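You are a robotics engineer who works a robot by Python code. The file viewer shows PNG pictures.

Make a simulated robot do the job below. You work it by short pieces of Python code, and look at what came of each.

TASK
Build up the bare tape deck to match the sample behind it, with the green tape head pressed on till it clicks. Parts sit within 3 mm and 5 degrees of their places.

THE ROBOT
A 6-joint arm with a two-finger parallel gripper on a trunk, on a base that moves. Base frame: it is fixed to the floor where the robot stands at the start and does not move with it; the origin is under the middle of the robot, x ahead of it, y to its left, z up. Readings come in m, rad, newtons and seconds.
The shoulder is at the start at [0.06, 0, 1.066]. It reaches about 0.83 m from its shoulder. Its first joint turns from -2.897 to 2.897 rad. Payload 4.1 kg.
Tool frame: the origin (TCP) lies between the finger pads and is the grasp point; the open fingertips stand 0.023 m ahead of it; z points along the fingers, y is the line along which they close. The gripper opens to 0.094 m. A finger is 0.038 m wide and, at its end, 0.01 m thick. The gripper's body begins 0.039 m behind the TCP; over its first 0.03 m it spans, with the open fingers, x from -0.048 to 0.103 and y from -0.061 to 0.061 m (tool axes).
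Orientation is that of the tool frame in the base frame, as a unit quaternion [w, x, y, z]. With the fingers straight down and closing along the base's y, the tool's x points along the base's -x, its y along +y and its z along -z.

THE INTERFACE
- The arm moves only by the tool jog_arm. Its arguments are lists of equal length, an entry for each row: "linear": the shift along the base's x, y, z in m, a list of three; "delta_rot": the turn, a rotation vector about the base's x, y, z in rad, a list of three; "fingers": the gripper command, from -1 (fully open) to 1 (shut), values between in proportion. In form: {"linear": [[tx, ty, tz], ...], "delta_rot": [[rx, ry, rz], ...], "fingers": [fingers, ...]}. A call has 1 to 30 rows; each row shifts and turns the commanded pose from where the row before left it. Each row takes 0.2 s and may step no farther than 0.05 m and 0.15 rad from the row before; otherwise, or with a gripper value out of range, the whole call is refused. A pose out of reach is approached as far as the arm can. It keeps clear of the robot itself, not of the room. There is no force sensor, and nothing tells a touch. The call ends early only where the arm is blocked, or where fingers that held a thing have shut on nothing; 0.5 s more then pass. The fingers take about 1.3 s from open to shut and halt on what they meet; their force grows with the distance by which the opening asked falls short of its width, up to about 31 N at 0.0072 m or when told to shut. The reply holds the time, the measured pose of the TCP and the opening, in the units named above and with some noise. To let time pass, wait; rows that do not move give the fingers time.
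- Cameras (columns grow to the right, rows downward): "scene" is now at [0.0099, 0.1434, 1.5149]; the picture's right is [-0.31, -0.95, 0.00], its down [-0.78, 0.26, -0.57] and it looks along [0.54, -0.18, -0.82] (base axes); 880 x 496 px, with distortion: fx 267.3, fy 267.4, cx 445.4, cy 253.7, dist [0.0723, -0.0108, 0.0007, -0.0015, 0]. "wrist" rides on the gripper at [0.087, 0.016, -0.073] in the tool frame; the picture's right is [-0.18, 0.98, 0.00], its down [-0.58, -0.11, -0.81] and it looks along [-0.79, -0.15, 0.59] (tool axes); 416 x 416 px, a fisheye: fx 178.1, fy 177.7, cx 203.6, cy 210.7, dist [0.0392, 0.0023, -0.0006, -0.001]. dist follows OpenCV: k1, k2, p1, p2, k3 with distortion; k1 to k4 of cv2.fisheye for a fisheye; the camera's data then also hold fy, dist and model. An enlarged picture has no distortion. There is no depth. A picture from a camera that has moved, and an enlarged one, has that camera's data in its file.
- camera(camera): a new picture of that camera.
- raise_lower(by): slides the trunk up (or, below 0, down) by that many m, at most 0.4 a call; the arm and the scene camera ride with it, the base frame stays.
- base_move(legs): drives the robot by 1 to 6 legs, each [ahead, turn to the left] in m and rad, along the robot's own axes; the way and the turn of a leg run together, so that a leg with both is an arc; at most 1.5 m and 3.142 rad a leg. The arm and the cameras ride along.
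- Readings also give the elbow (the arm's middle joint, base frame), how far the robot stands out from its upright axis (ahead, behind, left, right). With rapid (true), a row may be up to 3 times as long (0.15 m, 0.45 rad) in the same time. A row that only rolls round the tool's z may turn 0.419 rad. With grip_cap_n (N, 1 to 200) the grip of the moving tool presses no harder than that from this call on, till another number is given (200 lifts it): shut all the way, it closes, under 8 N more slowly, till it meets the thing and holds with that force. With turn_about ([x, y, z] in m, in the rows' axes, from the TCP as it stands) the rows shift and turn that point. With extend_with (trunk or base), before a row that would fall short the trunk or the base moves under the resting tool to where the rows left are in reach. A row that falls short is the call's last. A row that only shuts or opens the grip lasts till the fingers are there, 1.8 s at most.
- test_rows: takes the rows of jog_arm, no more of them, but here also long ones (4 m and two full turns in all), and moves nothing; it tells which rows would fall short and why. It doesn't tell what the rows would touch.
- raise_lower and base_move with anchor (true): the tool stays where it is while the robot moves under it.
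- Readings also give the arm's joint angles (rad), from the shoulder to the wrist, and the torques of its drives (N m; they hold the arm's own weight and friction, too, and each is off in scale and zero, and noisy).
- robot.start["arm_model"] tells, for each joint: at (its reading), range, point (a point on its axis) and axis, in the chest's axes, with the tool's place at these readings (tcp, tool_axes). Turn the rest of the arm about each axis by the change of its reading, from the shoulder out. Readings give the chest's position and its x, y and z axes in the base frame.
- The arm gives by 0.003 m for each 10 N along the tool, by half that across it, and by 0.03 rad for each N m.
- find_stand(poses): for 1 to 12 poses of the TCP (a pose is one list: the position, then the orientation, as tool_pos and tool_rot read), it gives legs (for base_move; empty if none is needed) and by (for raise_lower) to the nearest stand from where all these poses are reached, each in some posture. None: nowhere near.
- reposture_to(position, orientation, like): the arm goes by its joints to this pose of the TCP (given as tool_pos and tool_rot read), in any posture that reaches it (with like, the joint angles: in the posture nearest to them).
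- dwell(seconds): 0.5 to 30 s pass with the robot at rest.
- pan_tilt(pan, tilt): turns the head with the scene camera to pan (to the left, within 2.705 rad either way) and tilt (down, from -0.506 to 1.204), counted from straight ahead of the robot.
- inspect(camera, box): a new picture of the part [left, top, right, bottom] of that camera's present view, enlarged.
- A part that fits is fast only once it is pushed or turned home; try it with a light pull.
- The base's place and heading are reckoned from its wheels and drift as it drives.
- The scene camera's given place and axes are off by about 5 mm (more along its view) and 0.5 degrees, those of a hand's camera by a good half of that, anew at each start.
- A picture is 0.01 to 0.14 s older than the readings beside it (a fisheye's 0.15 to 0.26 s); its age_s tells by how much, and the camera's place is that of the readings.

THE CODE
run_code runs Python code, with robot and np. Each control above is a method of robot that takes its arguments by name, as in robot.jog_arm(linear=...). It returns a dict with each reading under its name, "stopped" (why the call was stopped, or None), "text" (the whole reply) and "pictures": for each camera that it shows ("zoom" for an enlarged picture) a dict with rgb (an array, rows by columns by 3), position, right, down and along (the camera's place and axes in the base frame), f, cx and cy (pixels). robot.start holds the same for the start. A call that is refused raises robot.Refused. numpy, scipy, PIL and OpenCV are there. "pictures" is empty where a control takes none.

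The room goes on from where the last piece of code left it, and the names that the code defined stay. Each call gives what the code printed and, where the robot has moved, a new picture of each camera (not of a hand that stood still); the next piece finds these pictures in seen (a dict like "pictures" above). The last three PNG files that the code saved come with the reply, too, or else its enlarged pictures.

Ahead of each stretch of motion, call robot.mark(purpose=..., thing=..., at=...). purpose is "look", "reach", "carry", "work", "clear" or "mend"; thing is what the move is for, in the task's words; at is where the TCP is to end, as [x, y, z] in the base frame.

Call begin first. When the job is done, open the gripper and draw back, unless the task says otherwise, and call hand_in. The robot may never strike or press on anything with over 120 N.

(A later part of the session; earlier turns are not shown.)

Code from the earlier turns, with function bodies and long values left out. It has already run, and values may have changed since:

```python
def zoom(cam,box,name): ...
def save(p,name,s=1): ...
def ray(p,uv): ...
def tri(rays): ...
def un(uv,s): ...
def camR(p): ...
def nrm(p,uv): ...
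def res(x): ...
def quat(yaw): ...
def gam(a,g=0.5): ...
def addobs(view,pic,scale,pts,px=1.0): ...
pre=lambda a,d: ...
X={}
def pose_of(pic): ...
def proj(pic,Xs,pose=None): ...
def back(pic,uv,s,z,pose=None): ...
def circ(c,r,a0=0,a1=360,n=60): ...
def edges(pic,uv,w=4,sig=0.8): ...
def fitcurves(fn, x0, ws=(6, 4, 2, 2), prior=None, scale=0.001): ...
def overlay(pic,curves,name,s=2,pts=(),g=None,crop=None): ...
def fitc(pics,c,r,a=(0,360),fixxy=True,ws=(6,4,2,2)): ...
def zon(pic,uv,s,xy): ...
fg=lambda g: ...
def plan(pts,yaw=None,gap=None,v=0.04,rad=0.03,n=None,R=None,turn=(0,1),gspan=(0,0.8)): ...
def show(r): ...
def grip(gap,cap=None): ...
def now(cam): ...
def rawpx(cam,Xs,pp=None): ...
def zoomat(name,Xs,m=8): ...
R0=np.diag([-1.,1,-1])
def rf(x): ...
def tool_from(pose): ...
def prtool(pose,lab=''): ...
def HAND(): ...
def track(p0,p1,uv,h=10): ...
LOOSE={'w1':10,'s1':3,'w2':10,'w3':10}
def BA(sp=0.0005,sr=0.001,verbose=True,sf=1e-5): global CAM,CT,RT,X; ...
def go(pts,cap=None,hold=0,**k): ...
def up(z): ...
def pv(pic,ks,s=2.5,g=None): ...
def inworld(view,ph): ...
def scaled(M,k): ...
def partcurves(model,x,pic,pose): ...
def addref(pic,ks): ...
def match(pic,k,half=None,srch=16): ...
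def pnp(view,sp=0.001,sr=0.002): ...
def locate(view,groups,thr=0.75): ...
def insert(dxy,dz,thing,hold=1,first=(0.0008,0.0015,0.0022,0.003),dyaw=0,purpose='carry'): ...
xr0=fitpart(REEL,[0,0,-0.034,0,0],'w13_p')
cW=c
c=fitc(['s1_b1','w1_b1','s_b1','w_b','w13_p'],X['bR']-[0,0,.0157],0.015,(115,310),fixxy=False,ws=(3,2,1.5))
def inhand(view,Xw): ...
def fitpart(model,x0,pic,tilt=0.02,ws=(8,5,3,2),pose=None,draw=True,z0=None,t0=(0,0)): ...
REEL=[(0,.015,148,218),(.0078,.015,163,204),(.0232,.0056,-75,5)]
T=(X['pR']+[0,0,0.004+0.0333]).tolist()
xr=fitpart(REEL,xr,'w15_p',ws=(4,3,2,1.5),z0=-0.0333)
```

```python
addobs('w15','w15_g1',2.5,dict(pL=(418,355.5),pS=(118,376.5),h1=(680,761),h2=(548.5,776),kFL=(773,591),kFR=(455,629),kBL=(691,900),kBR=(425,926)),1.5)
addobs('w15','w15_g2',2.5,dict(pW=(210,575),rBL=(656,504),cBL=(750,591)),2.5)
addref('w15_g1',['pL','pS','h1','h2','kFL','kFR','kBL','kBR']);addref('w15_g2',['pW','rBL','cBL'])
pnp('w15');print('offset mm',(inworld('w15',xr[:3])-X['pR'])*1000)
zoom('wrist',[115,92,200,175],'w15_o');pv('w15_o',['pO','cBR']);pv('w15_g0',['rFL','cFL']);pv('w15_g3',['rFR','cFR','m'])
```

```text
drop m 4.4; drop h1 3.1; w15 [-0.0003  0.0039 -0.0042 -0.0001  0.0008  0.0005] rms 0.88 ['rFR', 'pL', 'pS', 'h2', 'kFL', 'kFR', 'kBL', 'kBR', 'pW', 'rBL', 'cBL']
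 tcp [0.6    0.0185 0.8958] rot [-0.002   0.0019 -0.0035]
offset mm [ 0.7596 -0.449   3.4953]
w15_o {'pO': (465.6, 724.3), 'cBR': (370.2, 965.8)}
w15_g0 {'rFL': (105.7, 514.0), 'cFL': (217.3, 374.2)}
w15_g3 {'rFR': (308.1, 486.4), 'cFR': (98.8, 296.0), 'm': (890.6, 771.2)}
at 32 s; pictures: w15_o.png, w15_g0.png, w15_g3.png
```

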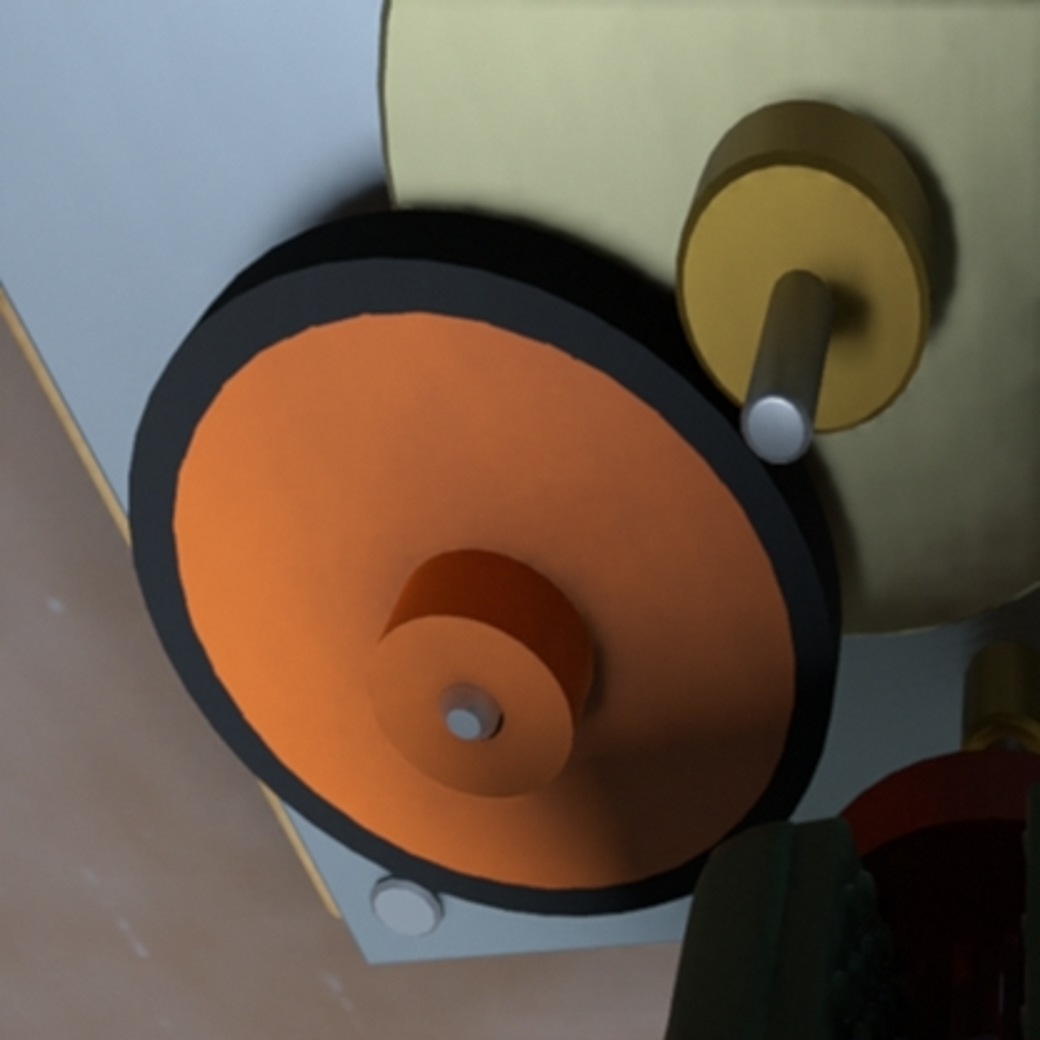

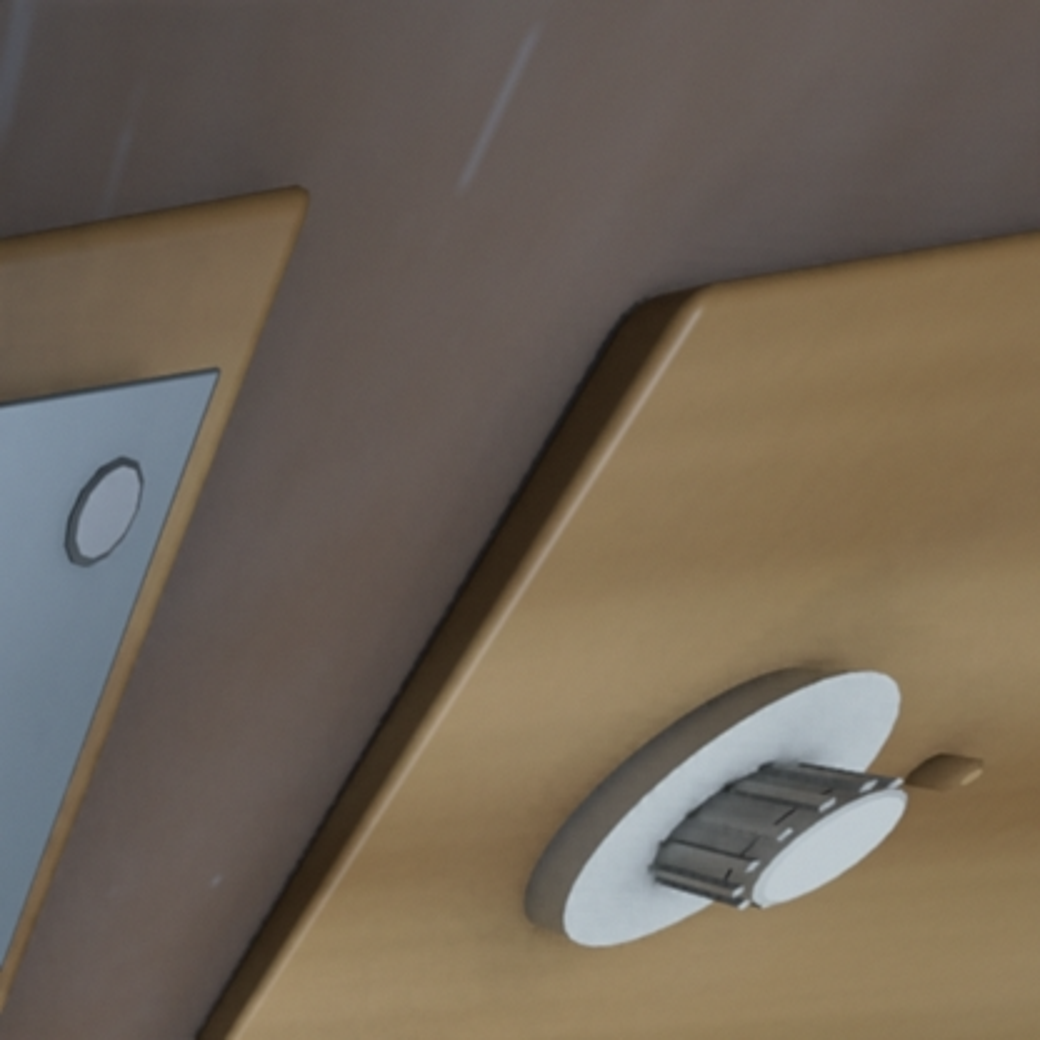

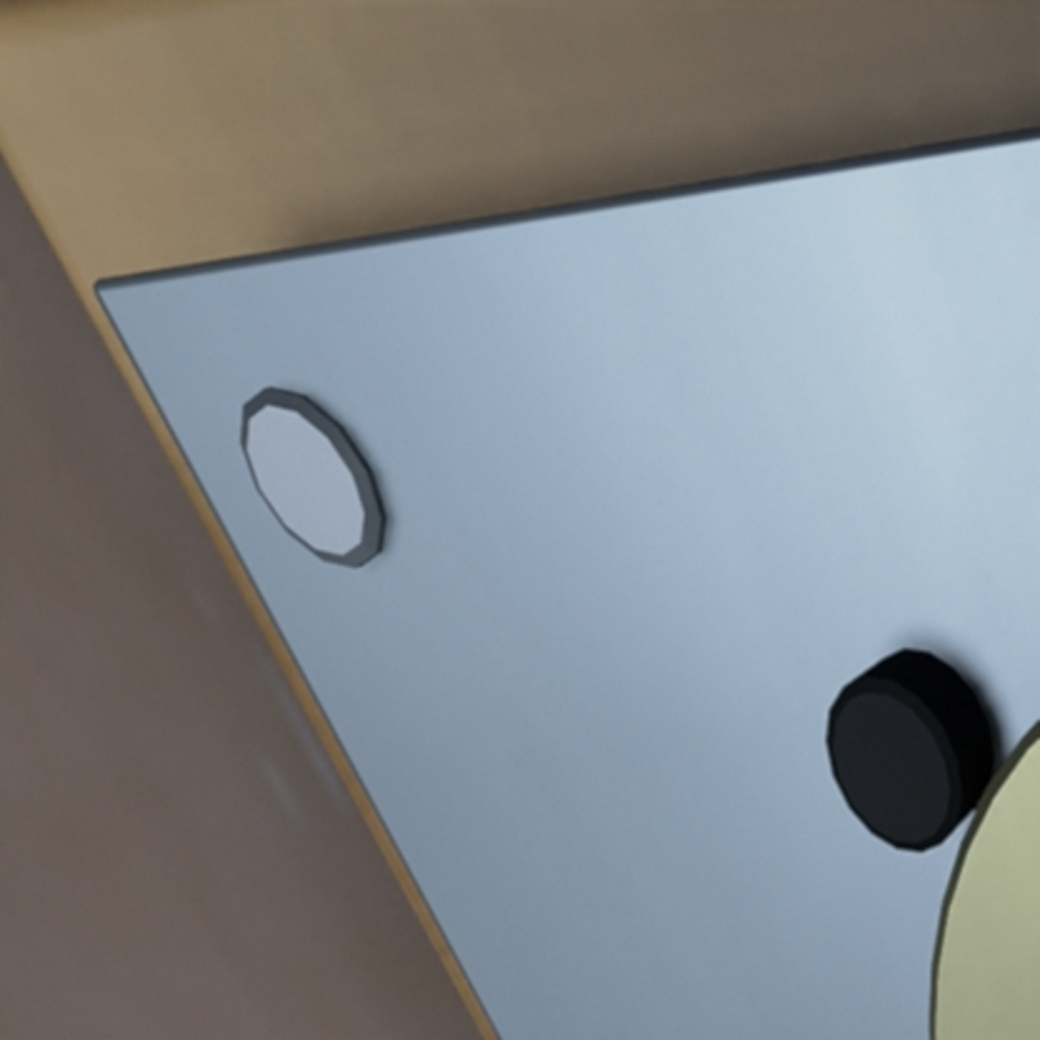

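```python
addobs('w15','w15_g1',2.5,dict(h1=(680,761)),1.5)
addobs('w15','w15_o',2.5,dict(pO=(463,722),cBR=(368,965),rBR=(404,909),cap=(777,428)),1.5)
addobs('w15','w15_g0',2.5,dict(rFL=(108,512),cFL=(219,370)),2)
addobs('w15','w15_g3',2.5,dict(rFR=(305,481),cFR=(96,287),m=(889,768)),2.5)
addobs('w11','w11_p',2.5,dict(cap=(880,462)),2);addobs('w12','w12_p',2.5,dict(cap=(920,614)),2)
addref('w15_o',['pO','cBR','rBR','cap']);addref('w15_g0',['rFL','cFL']);addref('w15_g3',['rFR','cFR','m'])
import io,contextlib
def qBA():
    b=io.StringIO()
    with contextlib.redirect_stdout(b): BA(sp=0.0008,sr=0.0012,verbose=False)
    print('\n'.join(l for l in b.getvalue().split('\n') if l[:3] in('cos','odo','out')))
qBA();prtool(CAM['w15']);w=inworld('w15',xr[:3]);print('offset mm',(w-X['pR'])*1000,X['cap'],X['bush'],X['Scap'])
assert np.linalg.norm((w-X['pR'])[:2])<0.0015
zseat=X['SR'][2]-0.0232;print(zseat)
insert(X['pR'][:2]-w[:2],w[2]-zseat,'red reel')
locate('w16',[['rFL','cFL'],['pL','pS','h1','h2','kFL','kFR','kBL','kBR'],['pW','rBL','cBL'],['rFR','m'],['pO','cap']])
zoom('wrist',[150,125,245,215],'w16_p');xr=fitpart(REEL,xr,'w16_p',ws=(4,3,2,1.5),z0=-0.0333);print('offset mm',(inworld('w16',xr[:3])-np.r_[X['pR'][:2],zseat])*1000)
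```

```text
cost 195.29929832693878 n 770 rms 0.6537005614001441
odo [0.0015 0.0005 0.0005] f [-0.  0.] [0. 0.] fing [ 0.0008 -0.001 ] CT [ 0.0787  0.0183 -0.069 ] deck 0.1512041462382314 0.10924675811106958
outlier w0 bg2 [0.4953 2.8958]
 tcp [0.6    0.0185 0.8958] rot [-0.0028 -0.0011 -0.0016]
offset mm [ 0.8426 -0.3489  3.4583] [0.5606 0.014  0.8666] [0.5606 0.0138 0.8316] [ 0.8065 -0.0394  0.8671]
0.8424250759643737
stopped None t 34.3 cmd [0.5983 0.0194 0.8763] pos [0.5997, 0.0175, 0.8752] rot [0.001, -0.001, 1.0, -0.001] gap 0.0106
 q [-0.047, 0.469, 0.0, 2.159, -0.003, 0.513, 0.051] tau [-0.09, -12.62, -0.24, -3.93, -0.04, 0.0, 0.06] trunk [-0.496, 0.094]
["joints allow a turn about the tool's z of: [2.967, -2.967]"]
drop pW 15.8; drop pS 8.9; drop cFL 8.5; drop kFR 3.6; w16 [-0.0017  0.0028  0.0003  0.0009 -0.0006  0.0003] rms 0.96 ['rFL', 'pL', 'h1', 'h2', 'kFL', 'kBL', 'kBR', 'rBL', 'cBL', 'rFR', 'm', 'pO']
 tcp [0.5991 0.0191 0.8763] rot [-0.0021  0.0007 -0.0019]
part [ -0.05   0.15 -33.33   4.32  13.43] 0.07 60
offset mm [-0.1619  0.1921  0.5139]
at 34 s; pictures: scene, wrist, o_w16_p.png
```

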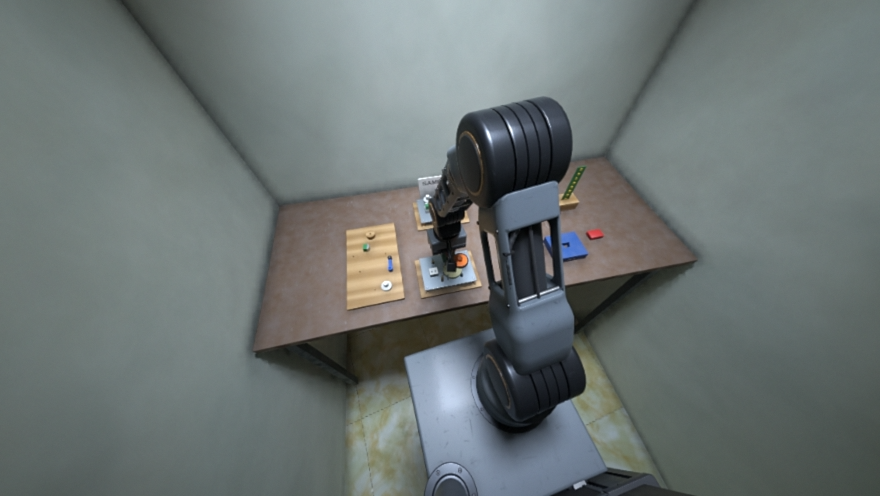

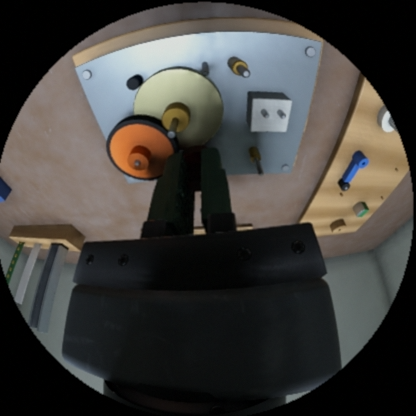

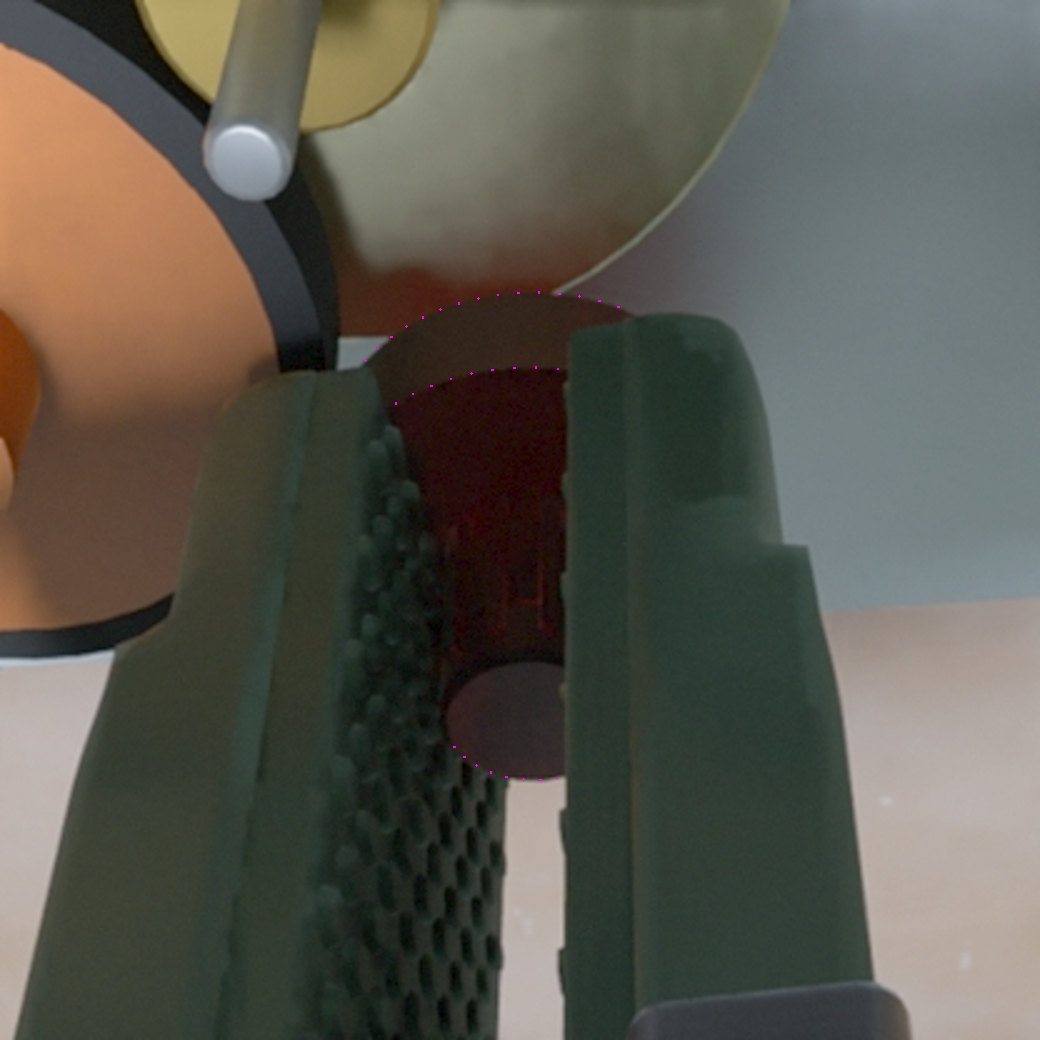

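```python
robot.mark(purpose='clear',thing='red reel',at=up(0.91))
r=grip(0.020)
T=[cW[0],cW[1]+0.001,0.8450]
robot.mark(purpose='reach',thing='white reel',at=T)
r=go([up(0.92),[T[0],T[1],0.905],T],gap=0.027,gspan=(0.3,0.7),v=0.04,rad=0.03,hold=1)
prtool(now('wrist')[1],'given')
REEL0=[(0,.015,130,230),(.0078,.015,125,310),(.0232,.0056,-70,70),(.0078,.015,25,55)]
zoom('wrist',[150,125,245,215],'w17_p');xw0=fitpart(REEL0,[0,0,-0.034,0,0],'w17_p')
```

```text
stopped None t 35.1 cmd [0.5983 0.0194 0.8763] pos [0.5998, 0.018, 0.8754] rot [0.001, -0.001, 1.0, -0.001] gap 0.0195
 q [-0.047, 0.473, 0.0, 2.161, -0.003, 0.51, 0.052] tau [0.37, -12.92, -0.13, -4.74, -0.01, 0.02, 0.02] trunk [-0.496, 0.094]
["joints allow a turn about the tool's z of: [2.967, -2.967]"]
stopped None t 37.7 cmd [0.5787 0.2102 0.845 ] pos [0.5796, 0.2091, 0.8438] rot [-0.002, 0.001, 1.0, 0.001] gap 0.0266
 q [-0.532, 0.628, 0.0, 2.005, 0.01, 0.511, 0.527] tau [0.72, -14.64, -0.19, -4.75, 0.06, -0.08, -0.02] trunk [-0.496, 0.094]
["joints allow a turn about the tool's z of: [2.443, -3.491]"]
given tcp [0.5803 0.2096 0.8449] rot [ 0.0022  0.0047 -0.0028]
part [ -2.83  -0.44 -31.61  27.66 -58.37] 0.29 63
at 38 s; pictures: scene, wrist, o_w17_p.png
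```

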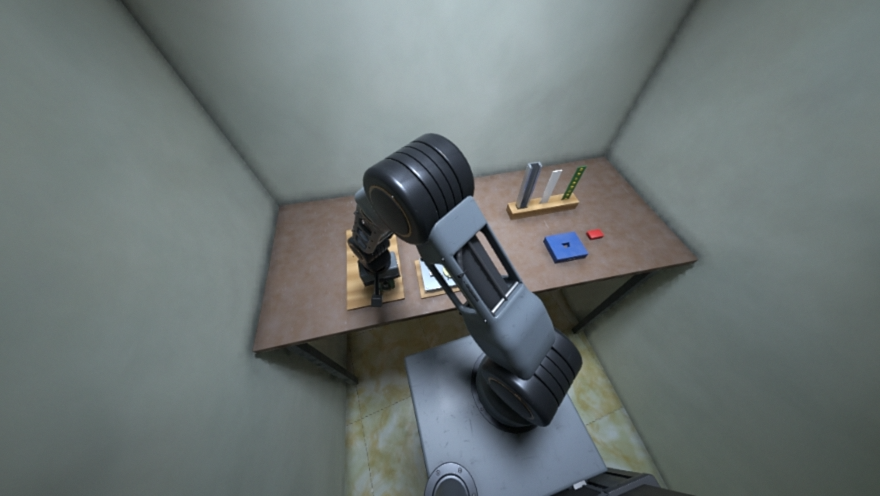

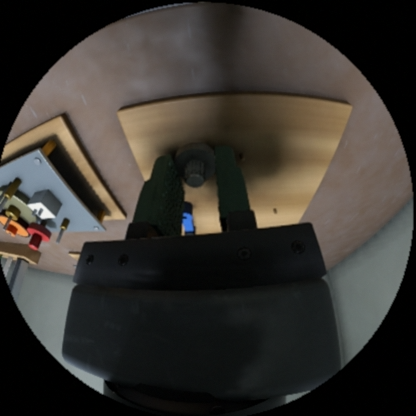

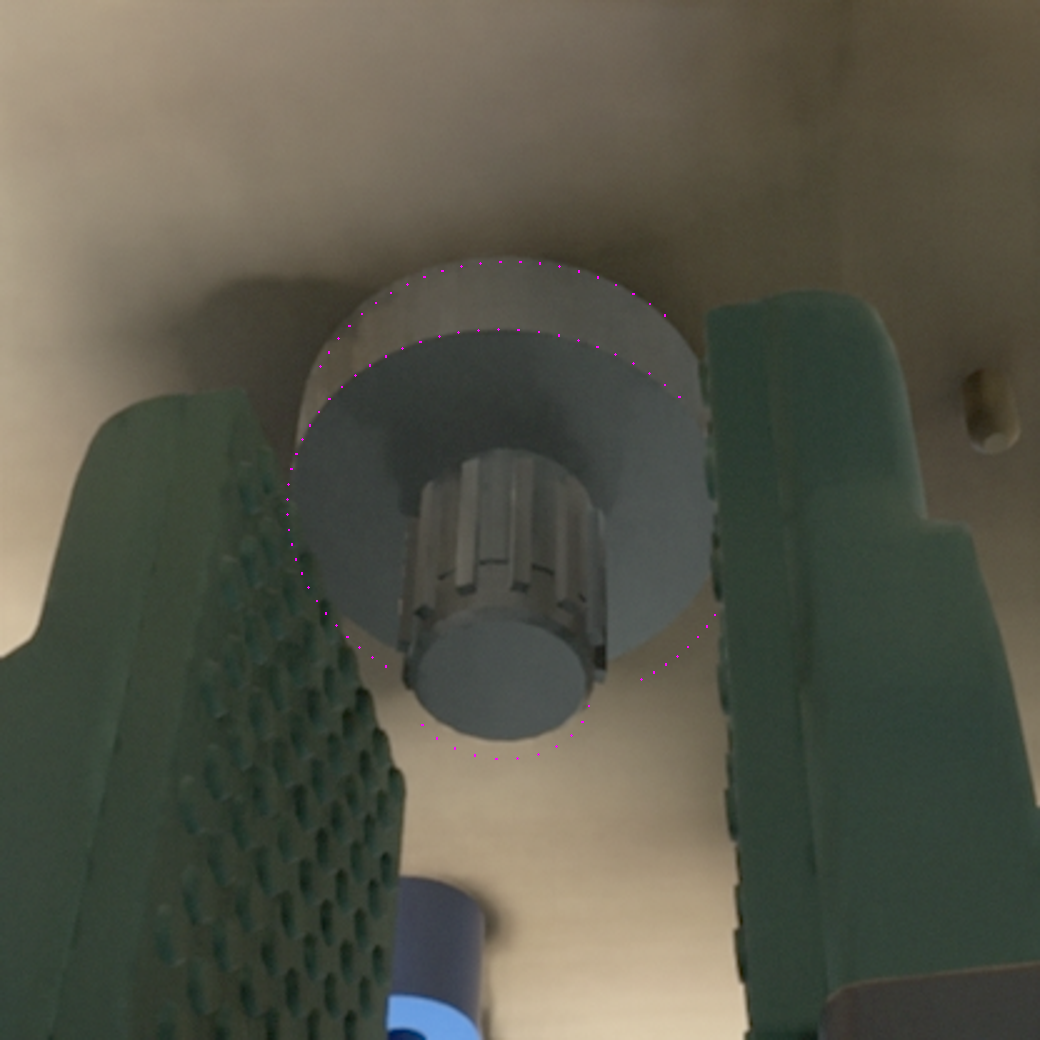

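```python
xw0=fitpart(REEL0,[-0.002,-0.0015,-0.035,0,0],'w17_p',draw=False)
r=grip(0.0)
addref('w14_g1',['rBL','pW','kBL','kFL'])
zoom('wrist',[25,150,110,240],'w18_d');pv('w18_d',['rFL','cFL','rBL','cBL','pW','kBL','kFL','kBR','kFR','h1','h2'])
zoom('wrist',[150,125,245,215],'w18_p');xw=fitpart(REEL,[xw0[0],0,-0.0338,0,0],'w18_p',z0=-0.0338)
```

```text
part [ -1.09  -1.73 -36.2    0.27  10.59] 0.14 97
stopped None t 38.4 cmd [0.5787 0.2102 0.845 ] pos [0.5794, 0.2094, 0.8437] rot [0.002, 0.001, 1.0, 0.0] gap 0.0107
 q [-0.536, 0.627, 0.0, 2.009, -0.003, 0.503, 0.543] tau [0.42, -14.98, -0.16, -4.58, -0.01, 0.05, 0.0] trunk [-0.496, 0.094]
["joints allow a turn about the tool's z of: [2.443, -3.491]"]
w18_d {'rFL': (215.1, 255.9), 'cFL': (211.4, 146.5), 'rBL': (926.5, 799.3), 'cBL': (1007.4, 810.1), 'pW': (527.1, 928.3), 'kBL': (525.5, 727.6), 'kFL': (321.9, 609.7), 'kBR': (339.7, 738.2), 'kFR': (111.0, 622.8), 'h1': (293.0, 715.6), 'h2': (206.7, 721.5)}
part [ -1.87   0.32 -33.72  29.5   23.71] 0.15 62
at 38 s; pictures: scene, wrist, w18_d.png, o_w18_p.png
```

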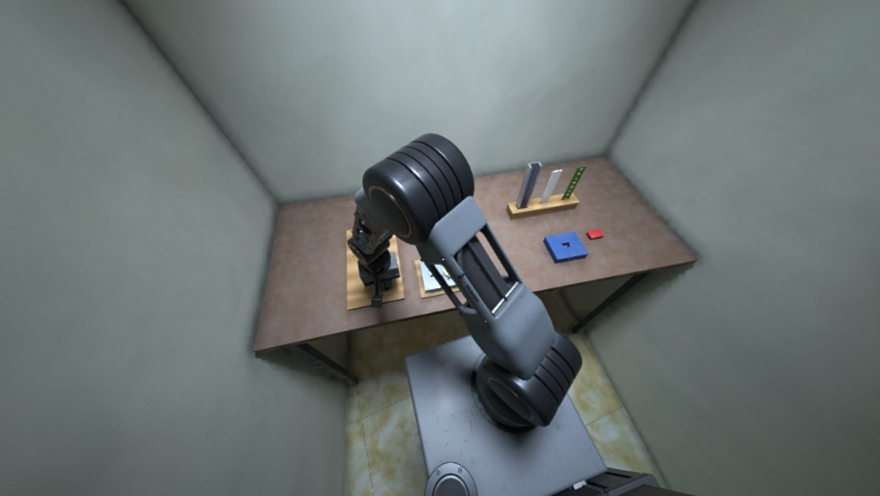

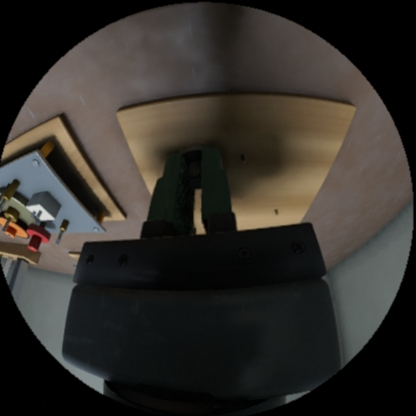

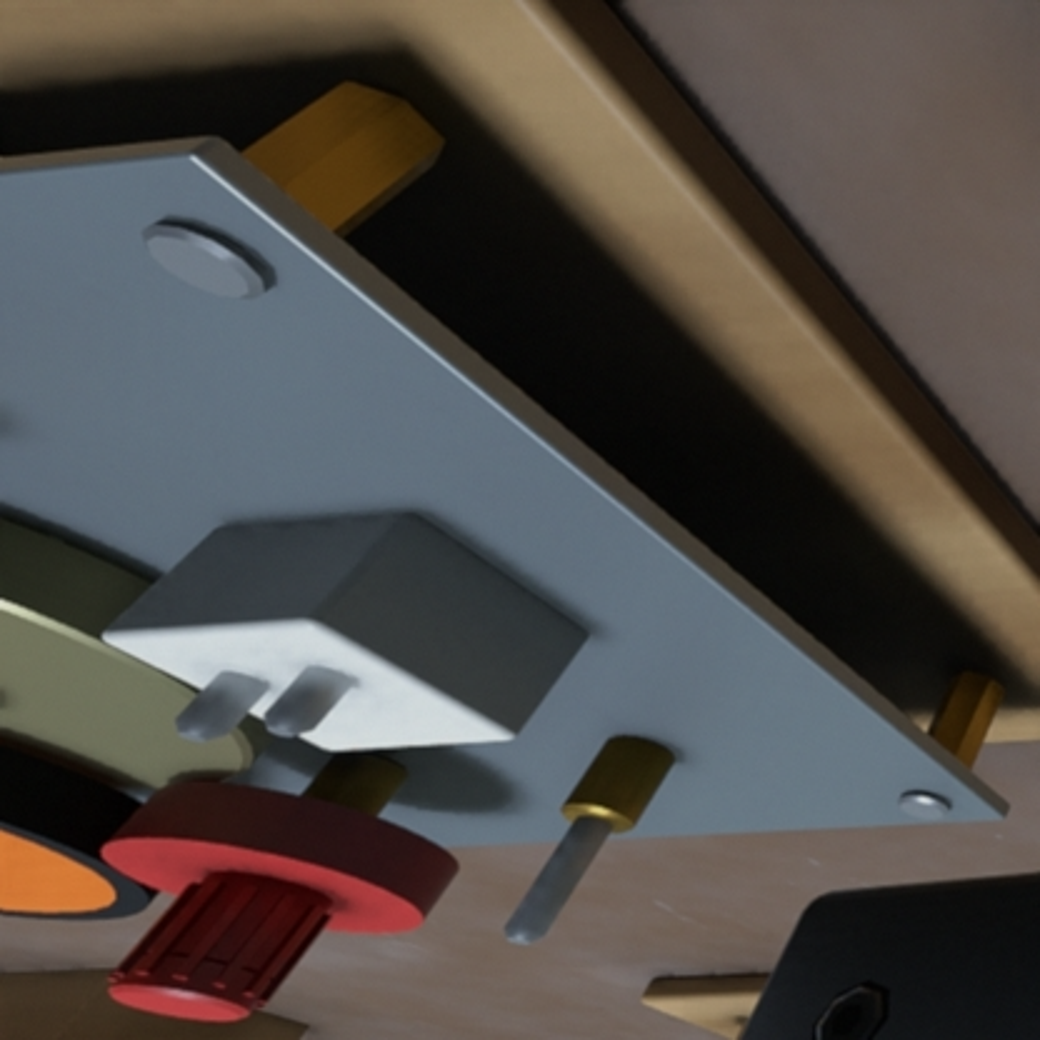

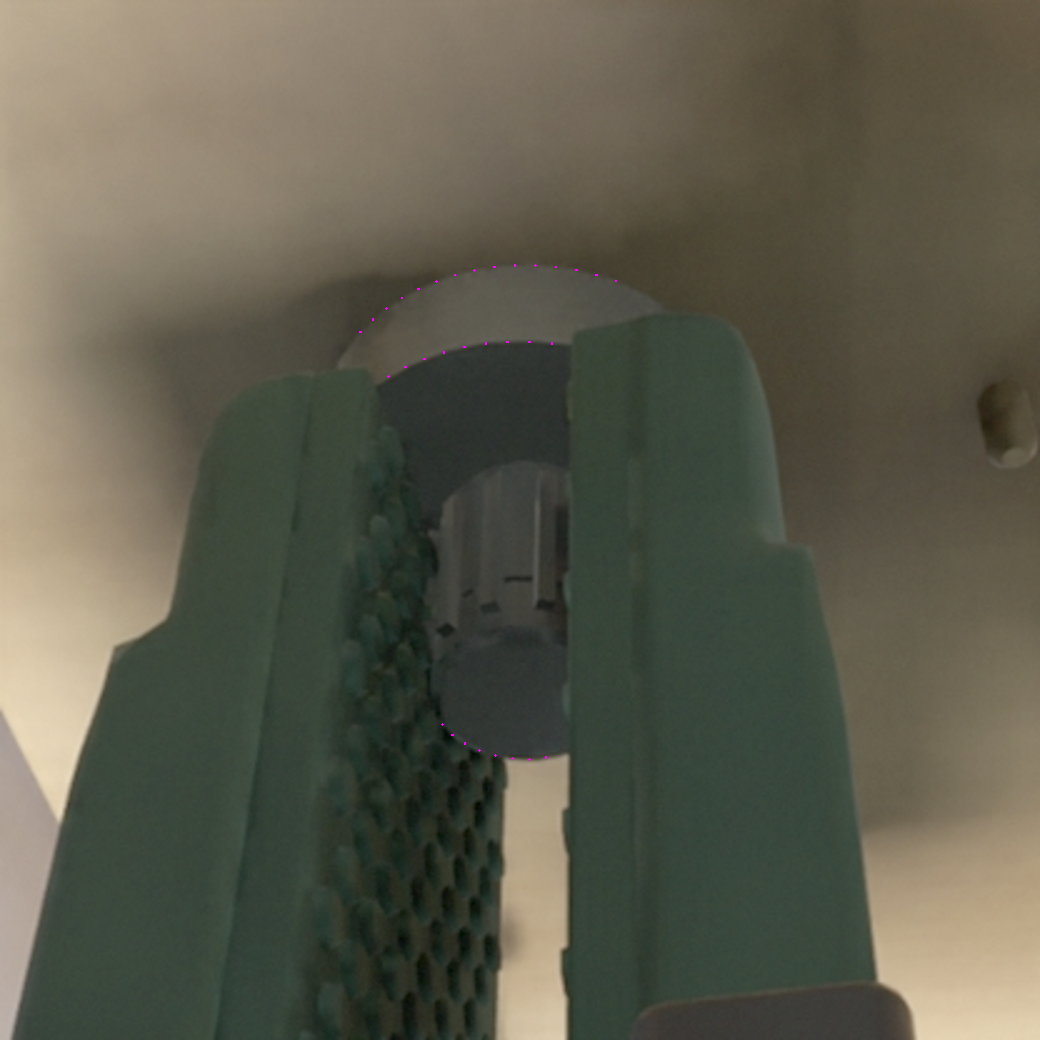

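```python
addobs('w18','w18_d',2.5,dict(rFL=(200,265),cFL=(196,153),rBL=(923,808),cBL=(1003,818),pW=(521,939),kBL=(517,740),kFL=(309,619),kBR=(330,751),kFR=(100,635),h1=(281,731),h2=(195,736)),1.5)
addobs('w18','w18_p',2.5,dict(bg1=(1015,458)),2)
pnp('w18');h=inhand('w18',[cW[0],cW[1],0.8112]);print(h);zw=h[2]
xw=fitpart(REEL,xw,'w18_p',z0=zw,draw=False,ws=(3,2,1.5))
T=(X['pW']+[-0.0006,0.0003,0.004]-[xw[0],0.0001,zw]).tolist()
robot.mark(purpose='carry',thing='white reel',at=T)
r=go([up(0.915),[T[0],T[1],0.922],T],v=0.036,rad=0.035,hold=2)
locate('w19',[['rFL','cFL'],['pL','pS','h1','h2','kFL','kFR','kBL','kBR'],['rBL','cBL'],['rFR','m'],['pO','cap']])
zoom('wrist',[150,125,245,215],'w19_p');xw=fitpart(REEL,xw,'w19_p',ws=(4,3,2,1.5),z0=zw);print('offset mm',(inworld('w19',xw[:3])-X['pW'])*1000)
pv('w19_g1',['pL','pS','h1','h2','kFL','kFR','kBL','kBR']);pv('w19_g4',['pO','cap'])
```

```text
w18 [ 0.0011  0.0004 -0.0007  0.0002 -0.0003 -0.0014] rms 0.86 ['rFL', 'cFL', 'rBL', 'cBL', 'pW', 'kBL', 'kFL', 'kBR', 'kFR', 'h1', 'h2', 'bg1']
 tcp [0.5799 0.2099 0.8446] rot [ 0.0005 -0.0065 -0.004 ]
[-0.0013 -0.0007 -0.0334]
part [ -2.01   0.31 -33.42  23.36  19.92] 0.12 62
stopped None t 41.1 cmd [0.6047 0.0613 0.8964] pos [0.6063, 0.0607, 0.896] rot [0.002, 0.001, 1.0, 0.0] gap 0.0107
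 q [-0.157, 0.436, 0.0, 2.121, 0.0, 0.579, 0.161] tau [0.06, -13.42, -0.19, -5.21, 0.0, 0.07, 0.06] trunk [-0.496, 0.094]
["joints allow a turn about the tool's z of: [2.793, -3.142]"]
w19 [ 0.0002  0.0009 -0.0002  0.0003  0.0002 -0.0014] rms 0.9 ['rFL', 'kBL', 'kBR', 'rBL', 'rFR', 'm', 'pO']
 tcp [0.6057 0.0611 0.8958] rot [-0.0015 -0.0036 -0.0045]
part [ -1.99   0.31 -33.43  19.21  19.62] 0.1 62
offset mm [0.4884 0.2293 3.3354]
w19_g1 {'pL': (397.6, 354.4), 'pS': (167.0, 371.1), 'h1': (839.2, 710.1), 'h2': (721.1, 724.8), 'kFL': (913.6, 558.2), 'kFR': (627.6, 591.1), 'kBL': (919.6, 838.7), 'kBR': (678.3, 862.0)}
w19_g4 {'pO': (432.0, 810.1), 'cap': (695.3, 378.7)}
at 41 s; pictures: scene, wrist, o_w19_p.png, w19_g1.png, w19_g4.png
```

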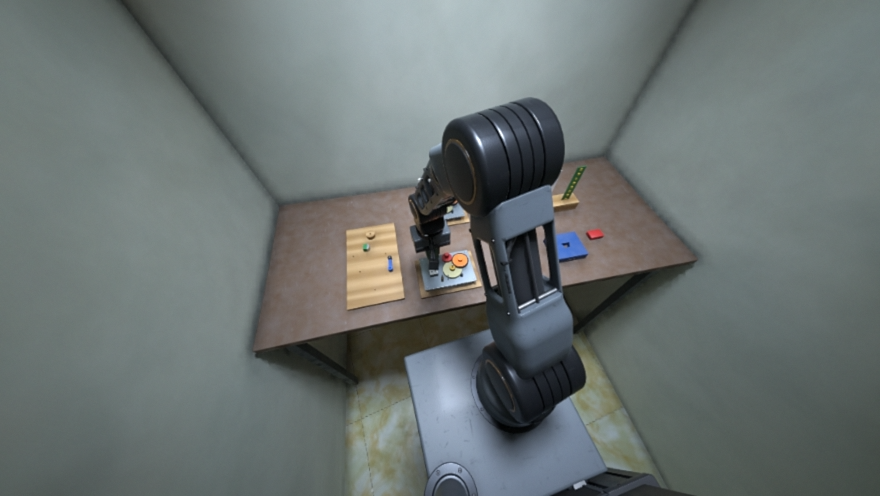

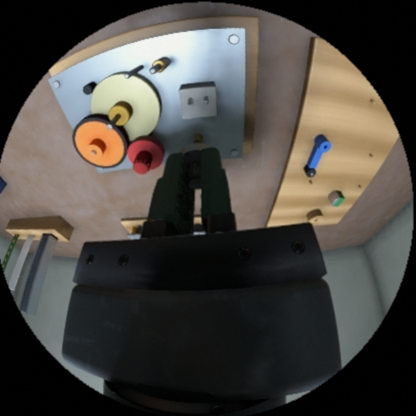

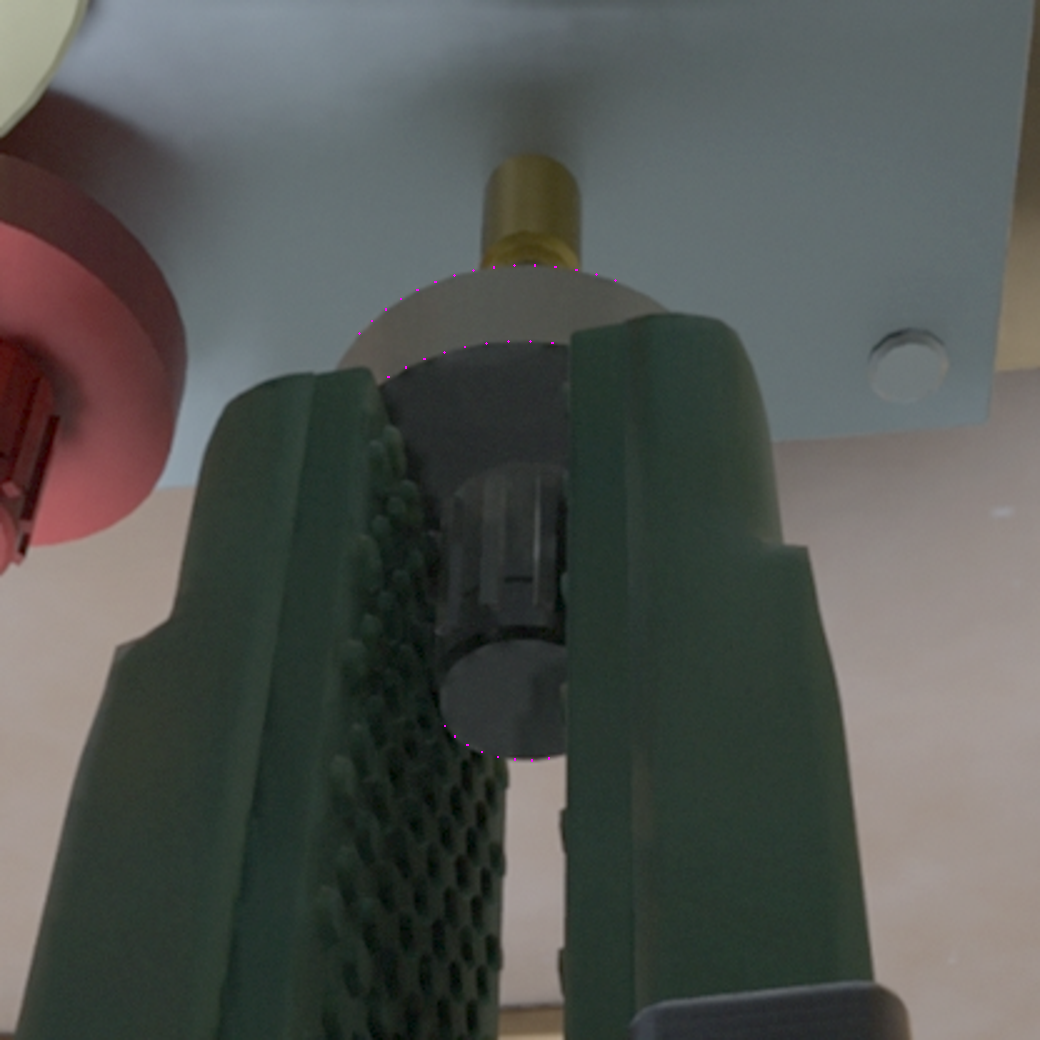

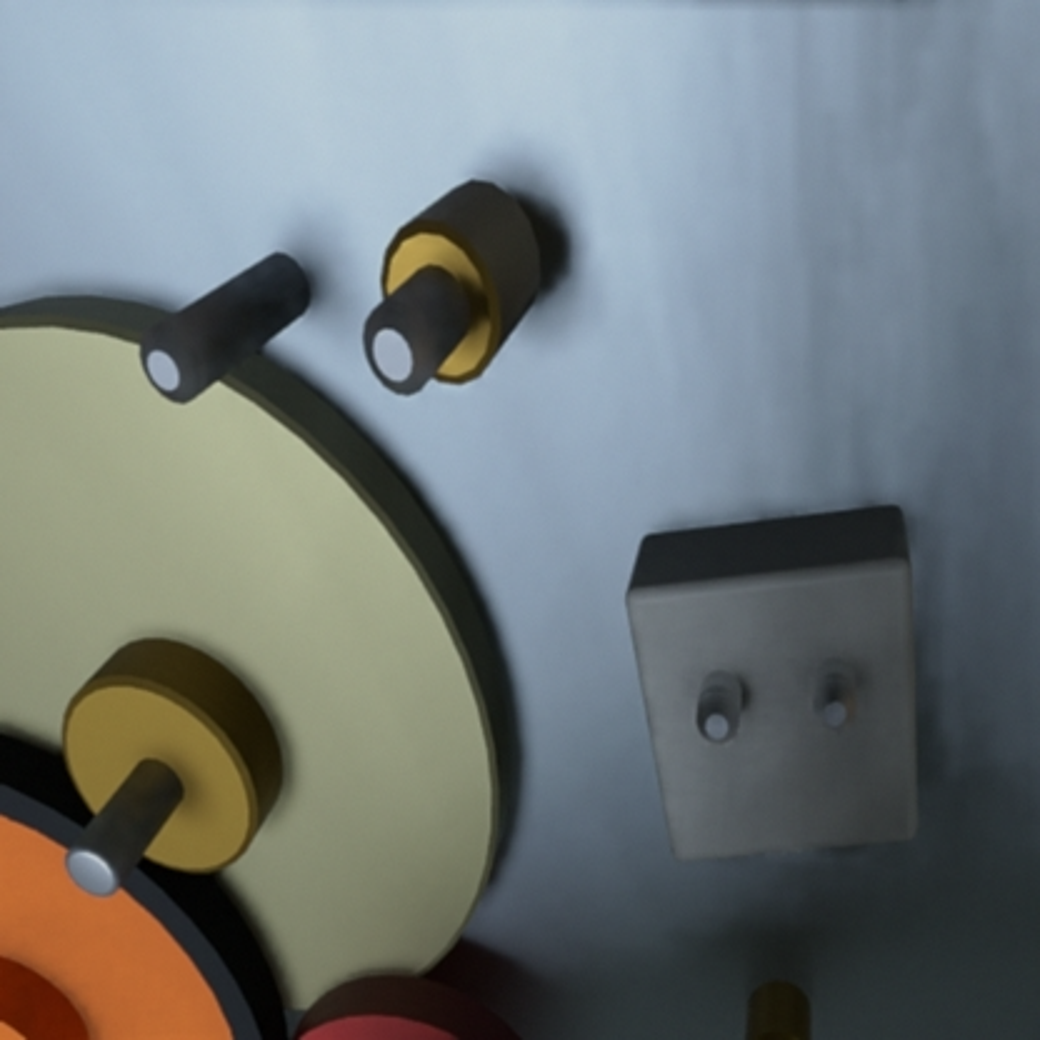

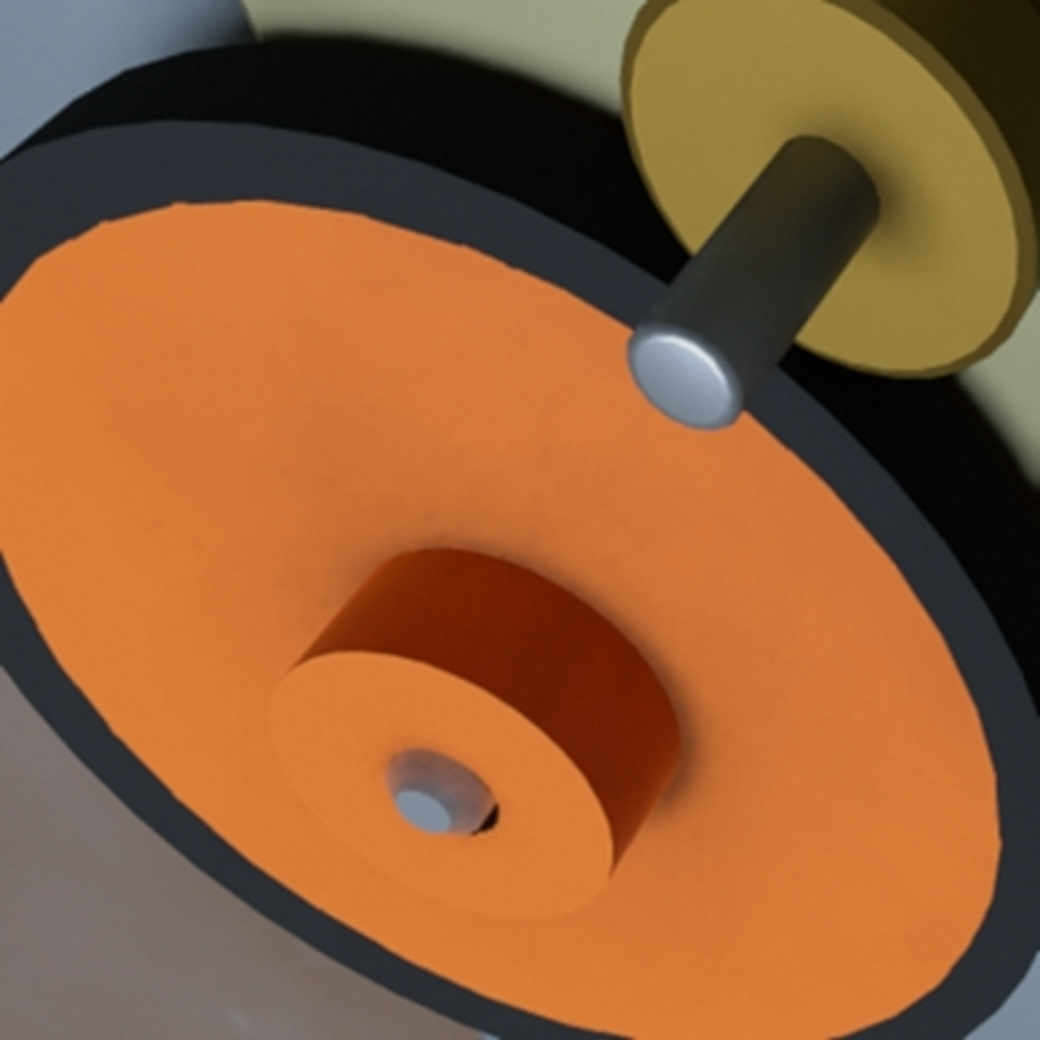

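```python
addobs('w19','w19_g1',2.5,dict(pL=(392.5,355),pS=(162.5,370.5),h1=(834.5,713),h2=(716,727),kFL=(910,557),kFR=(625,592),kBL=(917,837),kBR=(676,860)),1.5)
addobs('w19','w19_g4',2.5,dict(pO=(424,811),cap=(683,379)),2.5)
addobs('w19','w19_p',2.5,dict(rBL=(909,372),cBL=(988,422)),1.5)
addref('w19_g1',['pL','pS','h1','h2','kFL','kFR','kBL','kBR']);addref('w19_g4',['pO','cap']);addref('w19_p',['rBL','cBL']);addref('w19_g0',['rFL']);addref('w19_g3',['rFR','m'])
qBA();prtool(CAM['w19']);w=inworld('w19',xw[:3]+[0.0001,-0.0001,0]);print('offset mm',(w-X['pW'])*1000)
assert np.linalg.norm((w-X['pW'])[:2])<0.0015
insert(X['pW'][:2]-w[:2],w[2]-zseat,'white reel')
locate('w20',[['rFL','cFL'],['pL','pS','h1','h2','kFL','kFR','kBL','kBR'],['rBL','cBL'],['rFR','m'],['pO','cap']])
zoom('wrist',[150,125,245,215],'w20_p');xw=fitpart(REEL,xw,'w20_p',ws=(4,3,2,1.5),z0=zw);print('offset mm',(inworld('w20',xw[:3])-np.r_[X['pW'][:2],zseat])*1000)
pv('w20_g1',['pL','pS','h1','h2','kFL','kFR','kBL','kBR'])
zoomat('w20_h',[X[k] for k in ('gA','gB','gC','gD','bLr')],14);pv('w20_h',['gA','gB','gC','gD','bLr'])
```

```text
cost 228.3699827974822 n 848 rms 0.6678398195451563
odo [0.0015 0.0006 0.0005] f [-0.  0.] [0. 0.] fing [ 0.0008 -0.001 ] CT [ 0.0786  0.0183 -0.0691] deck 0.15119093513047369 0.10916858939894346
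outlier w0 bg2 [0.4936 2.8995]
outlier w7 h1 [0.1167 3.1536]
 tcp [0.6055 0.0615 0.8961] rot [-0.0021 -0.0054 -0.0037]
offset mm [0.632  0.4221 3.3818]
stopped None t 43.0 cmd [0.6041 0.0609 0.8762] pos [0.6054, 0.0607, 0.8766] rot [0.001, 0.001, 1.0, 0.001] gap 0.0107
 q [-0.155, 0.489, 0.0, 2.122, 0.002, 0.529, 0.155] tau [0.77, -11.98, -0.12, -5.58, -0.2, -0.6, 0.06] trunk [-0.496, 0.094]
["joints allow a turn about the tool's z of: [2.793, -3.142]"]
w20 [-0.0032  0.0009 -0.0013 -0.0003 -0.001  -0.0007] rms 0.81 ['rFL', 'pS', 'h1', 'h2', 'kFL', 'kFR', 'kBL', 'kBR', 'rFR', 'm', 'pO']
 tcp [0.6047 0.061  0.8766] rot [-0.0021 -0.0035 -0.0035]
part [ -1.98   0.35 -33.43  21.98  18.89] 0.11 62
offset mm [-0.3733  0.1327  0.7236]
w20_g1 {'pL': (427.1, 381.1), 'pS': (197.7, 391.3), 'h1': (878.1, 702.9), 'h2': (762.9, 715.8), 'kFL': (951.6, 555.7), 'kFR': (671.9, 586.5), 'kBL': (954.9, 810.9), 'kBR': (722.7, 831.5)}
w20_h {'gA': (752.5, 639.3), 'gB': (652.8, 636.9), 'gC': (519.2, 731.9), 'gD': (611.4, 734.1), 'bLr': (227.2, 383.0)}
at 43 s; pictures: scene, wrist, o_w20_p.png, w20_g1.png, w20_h.png
```

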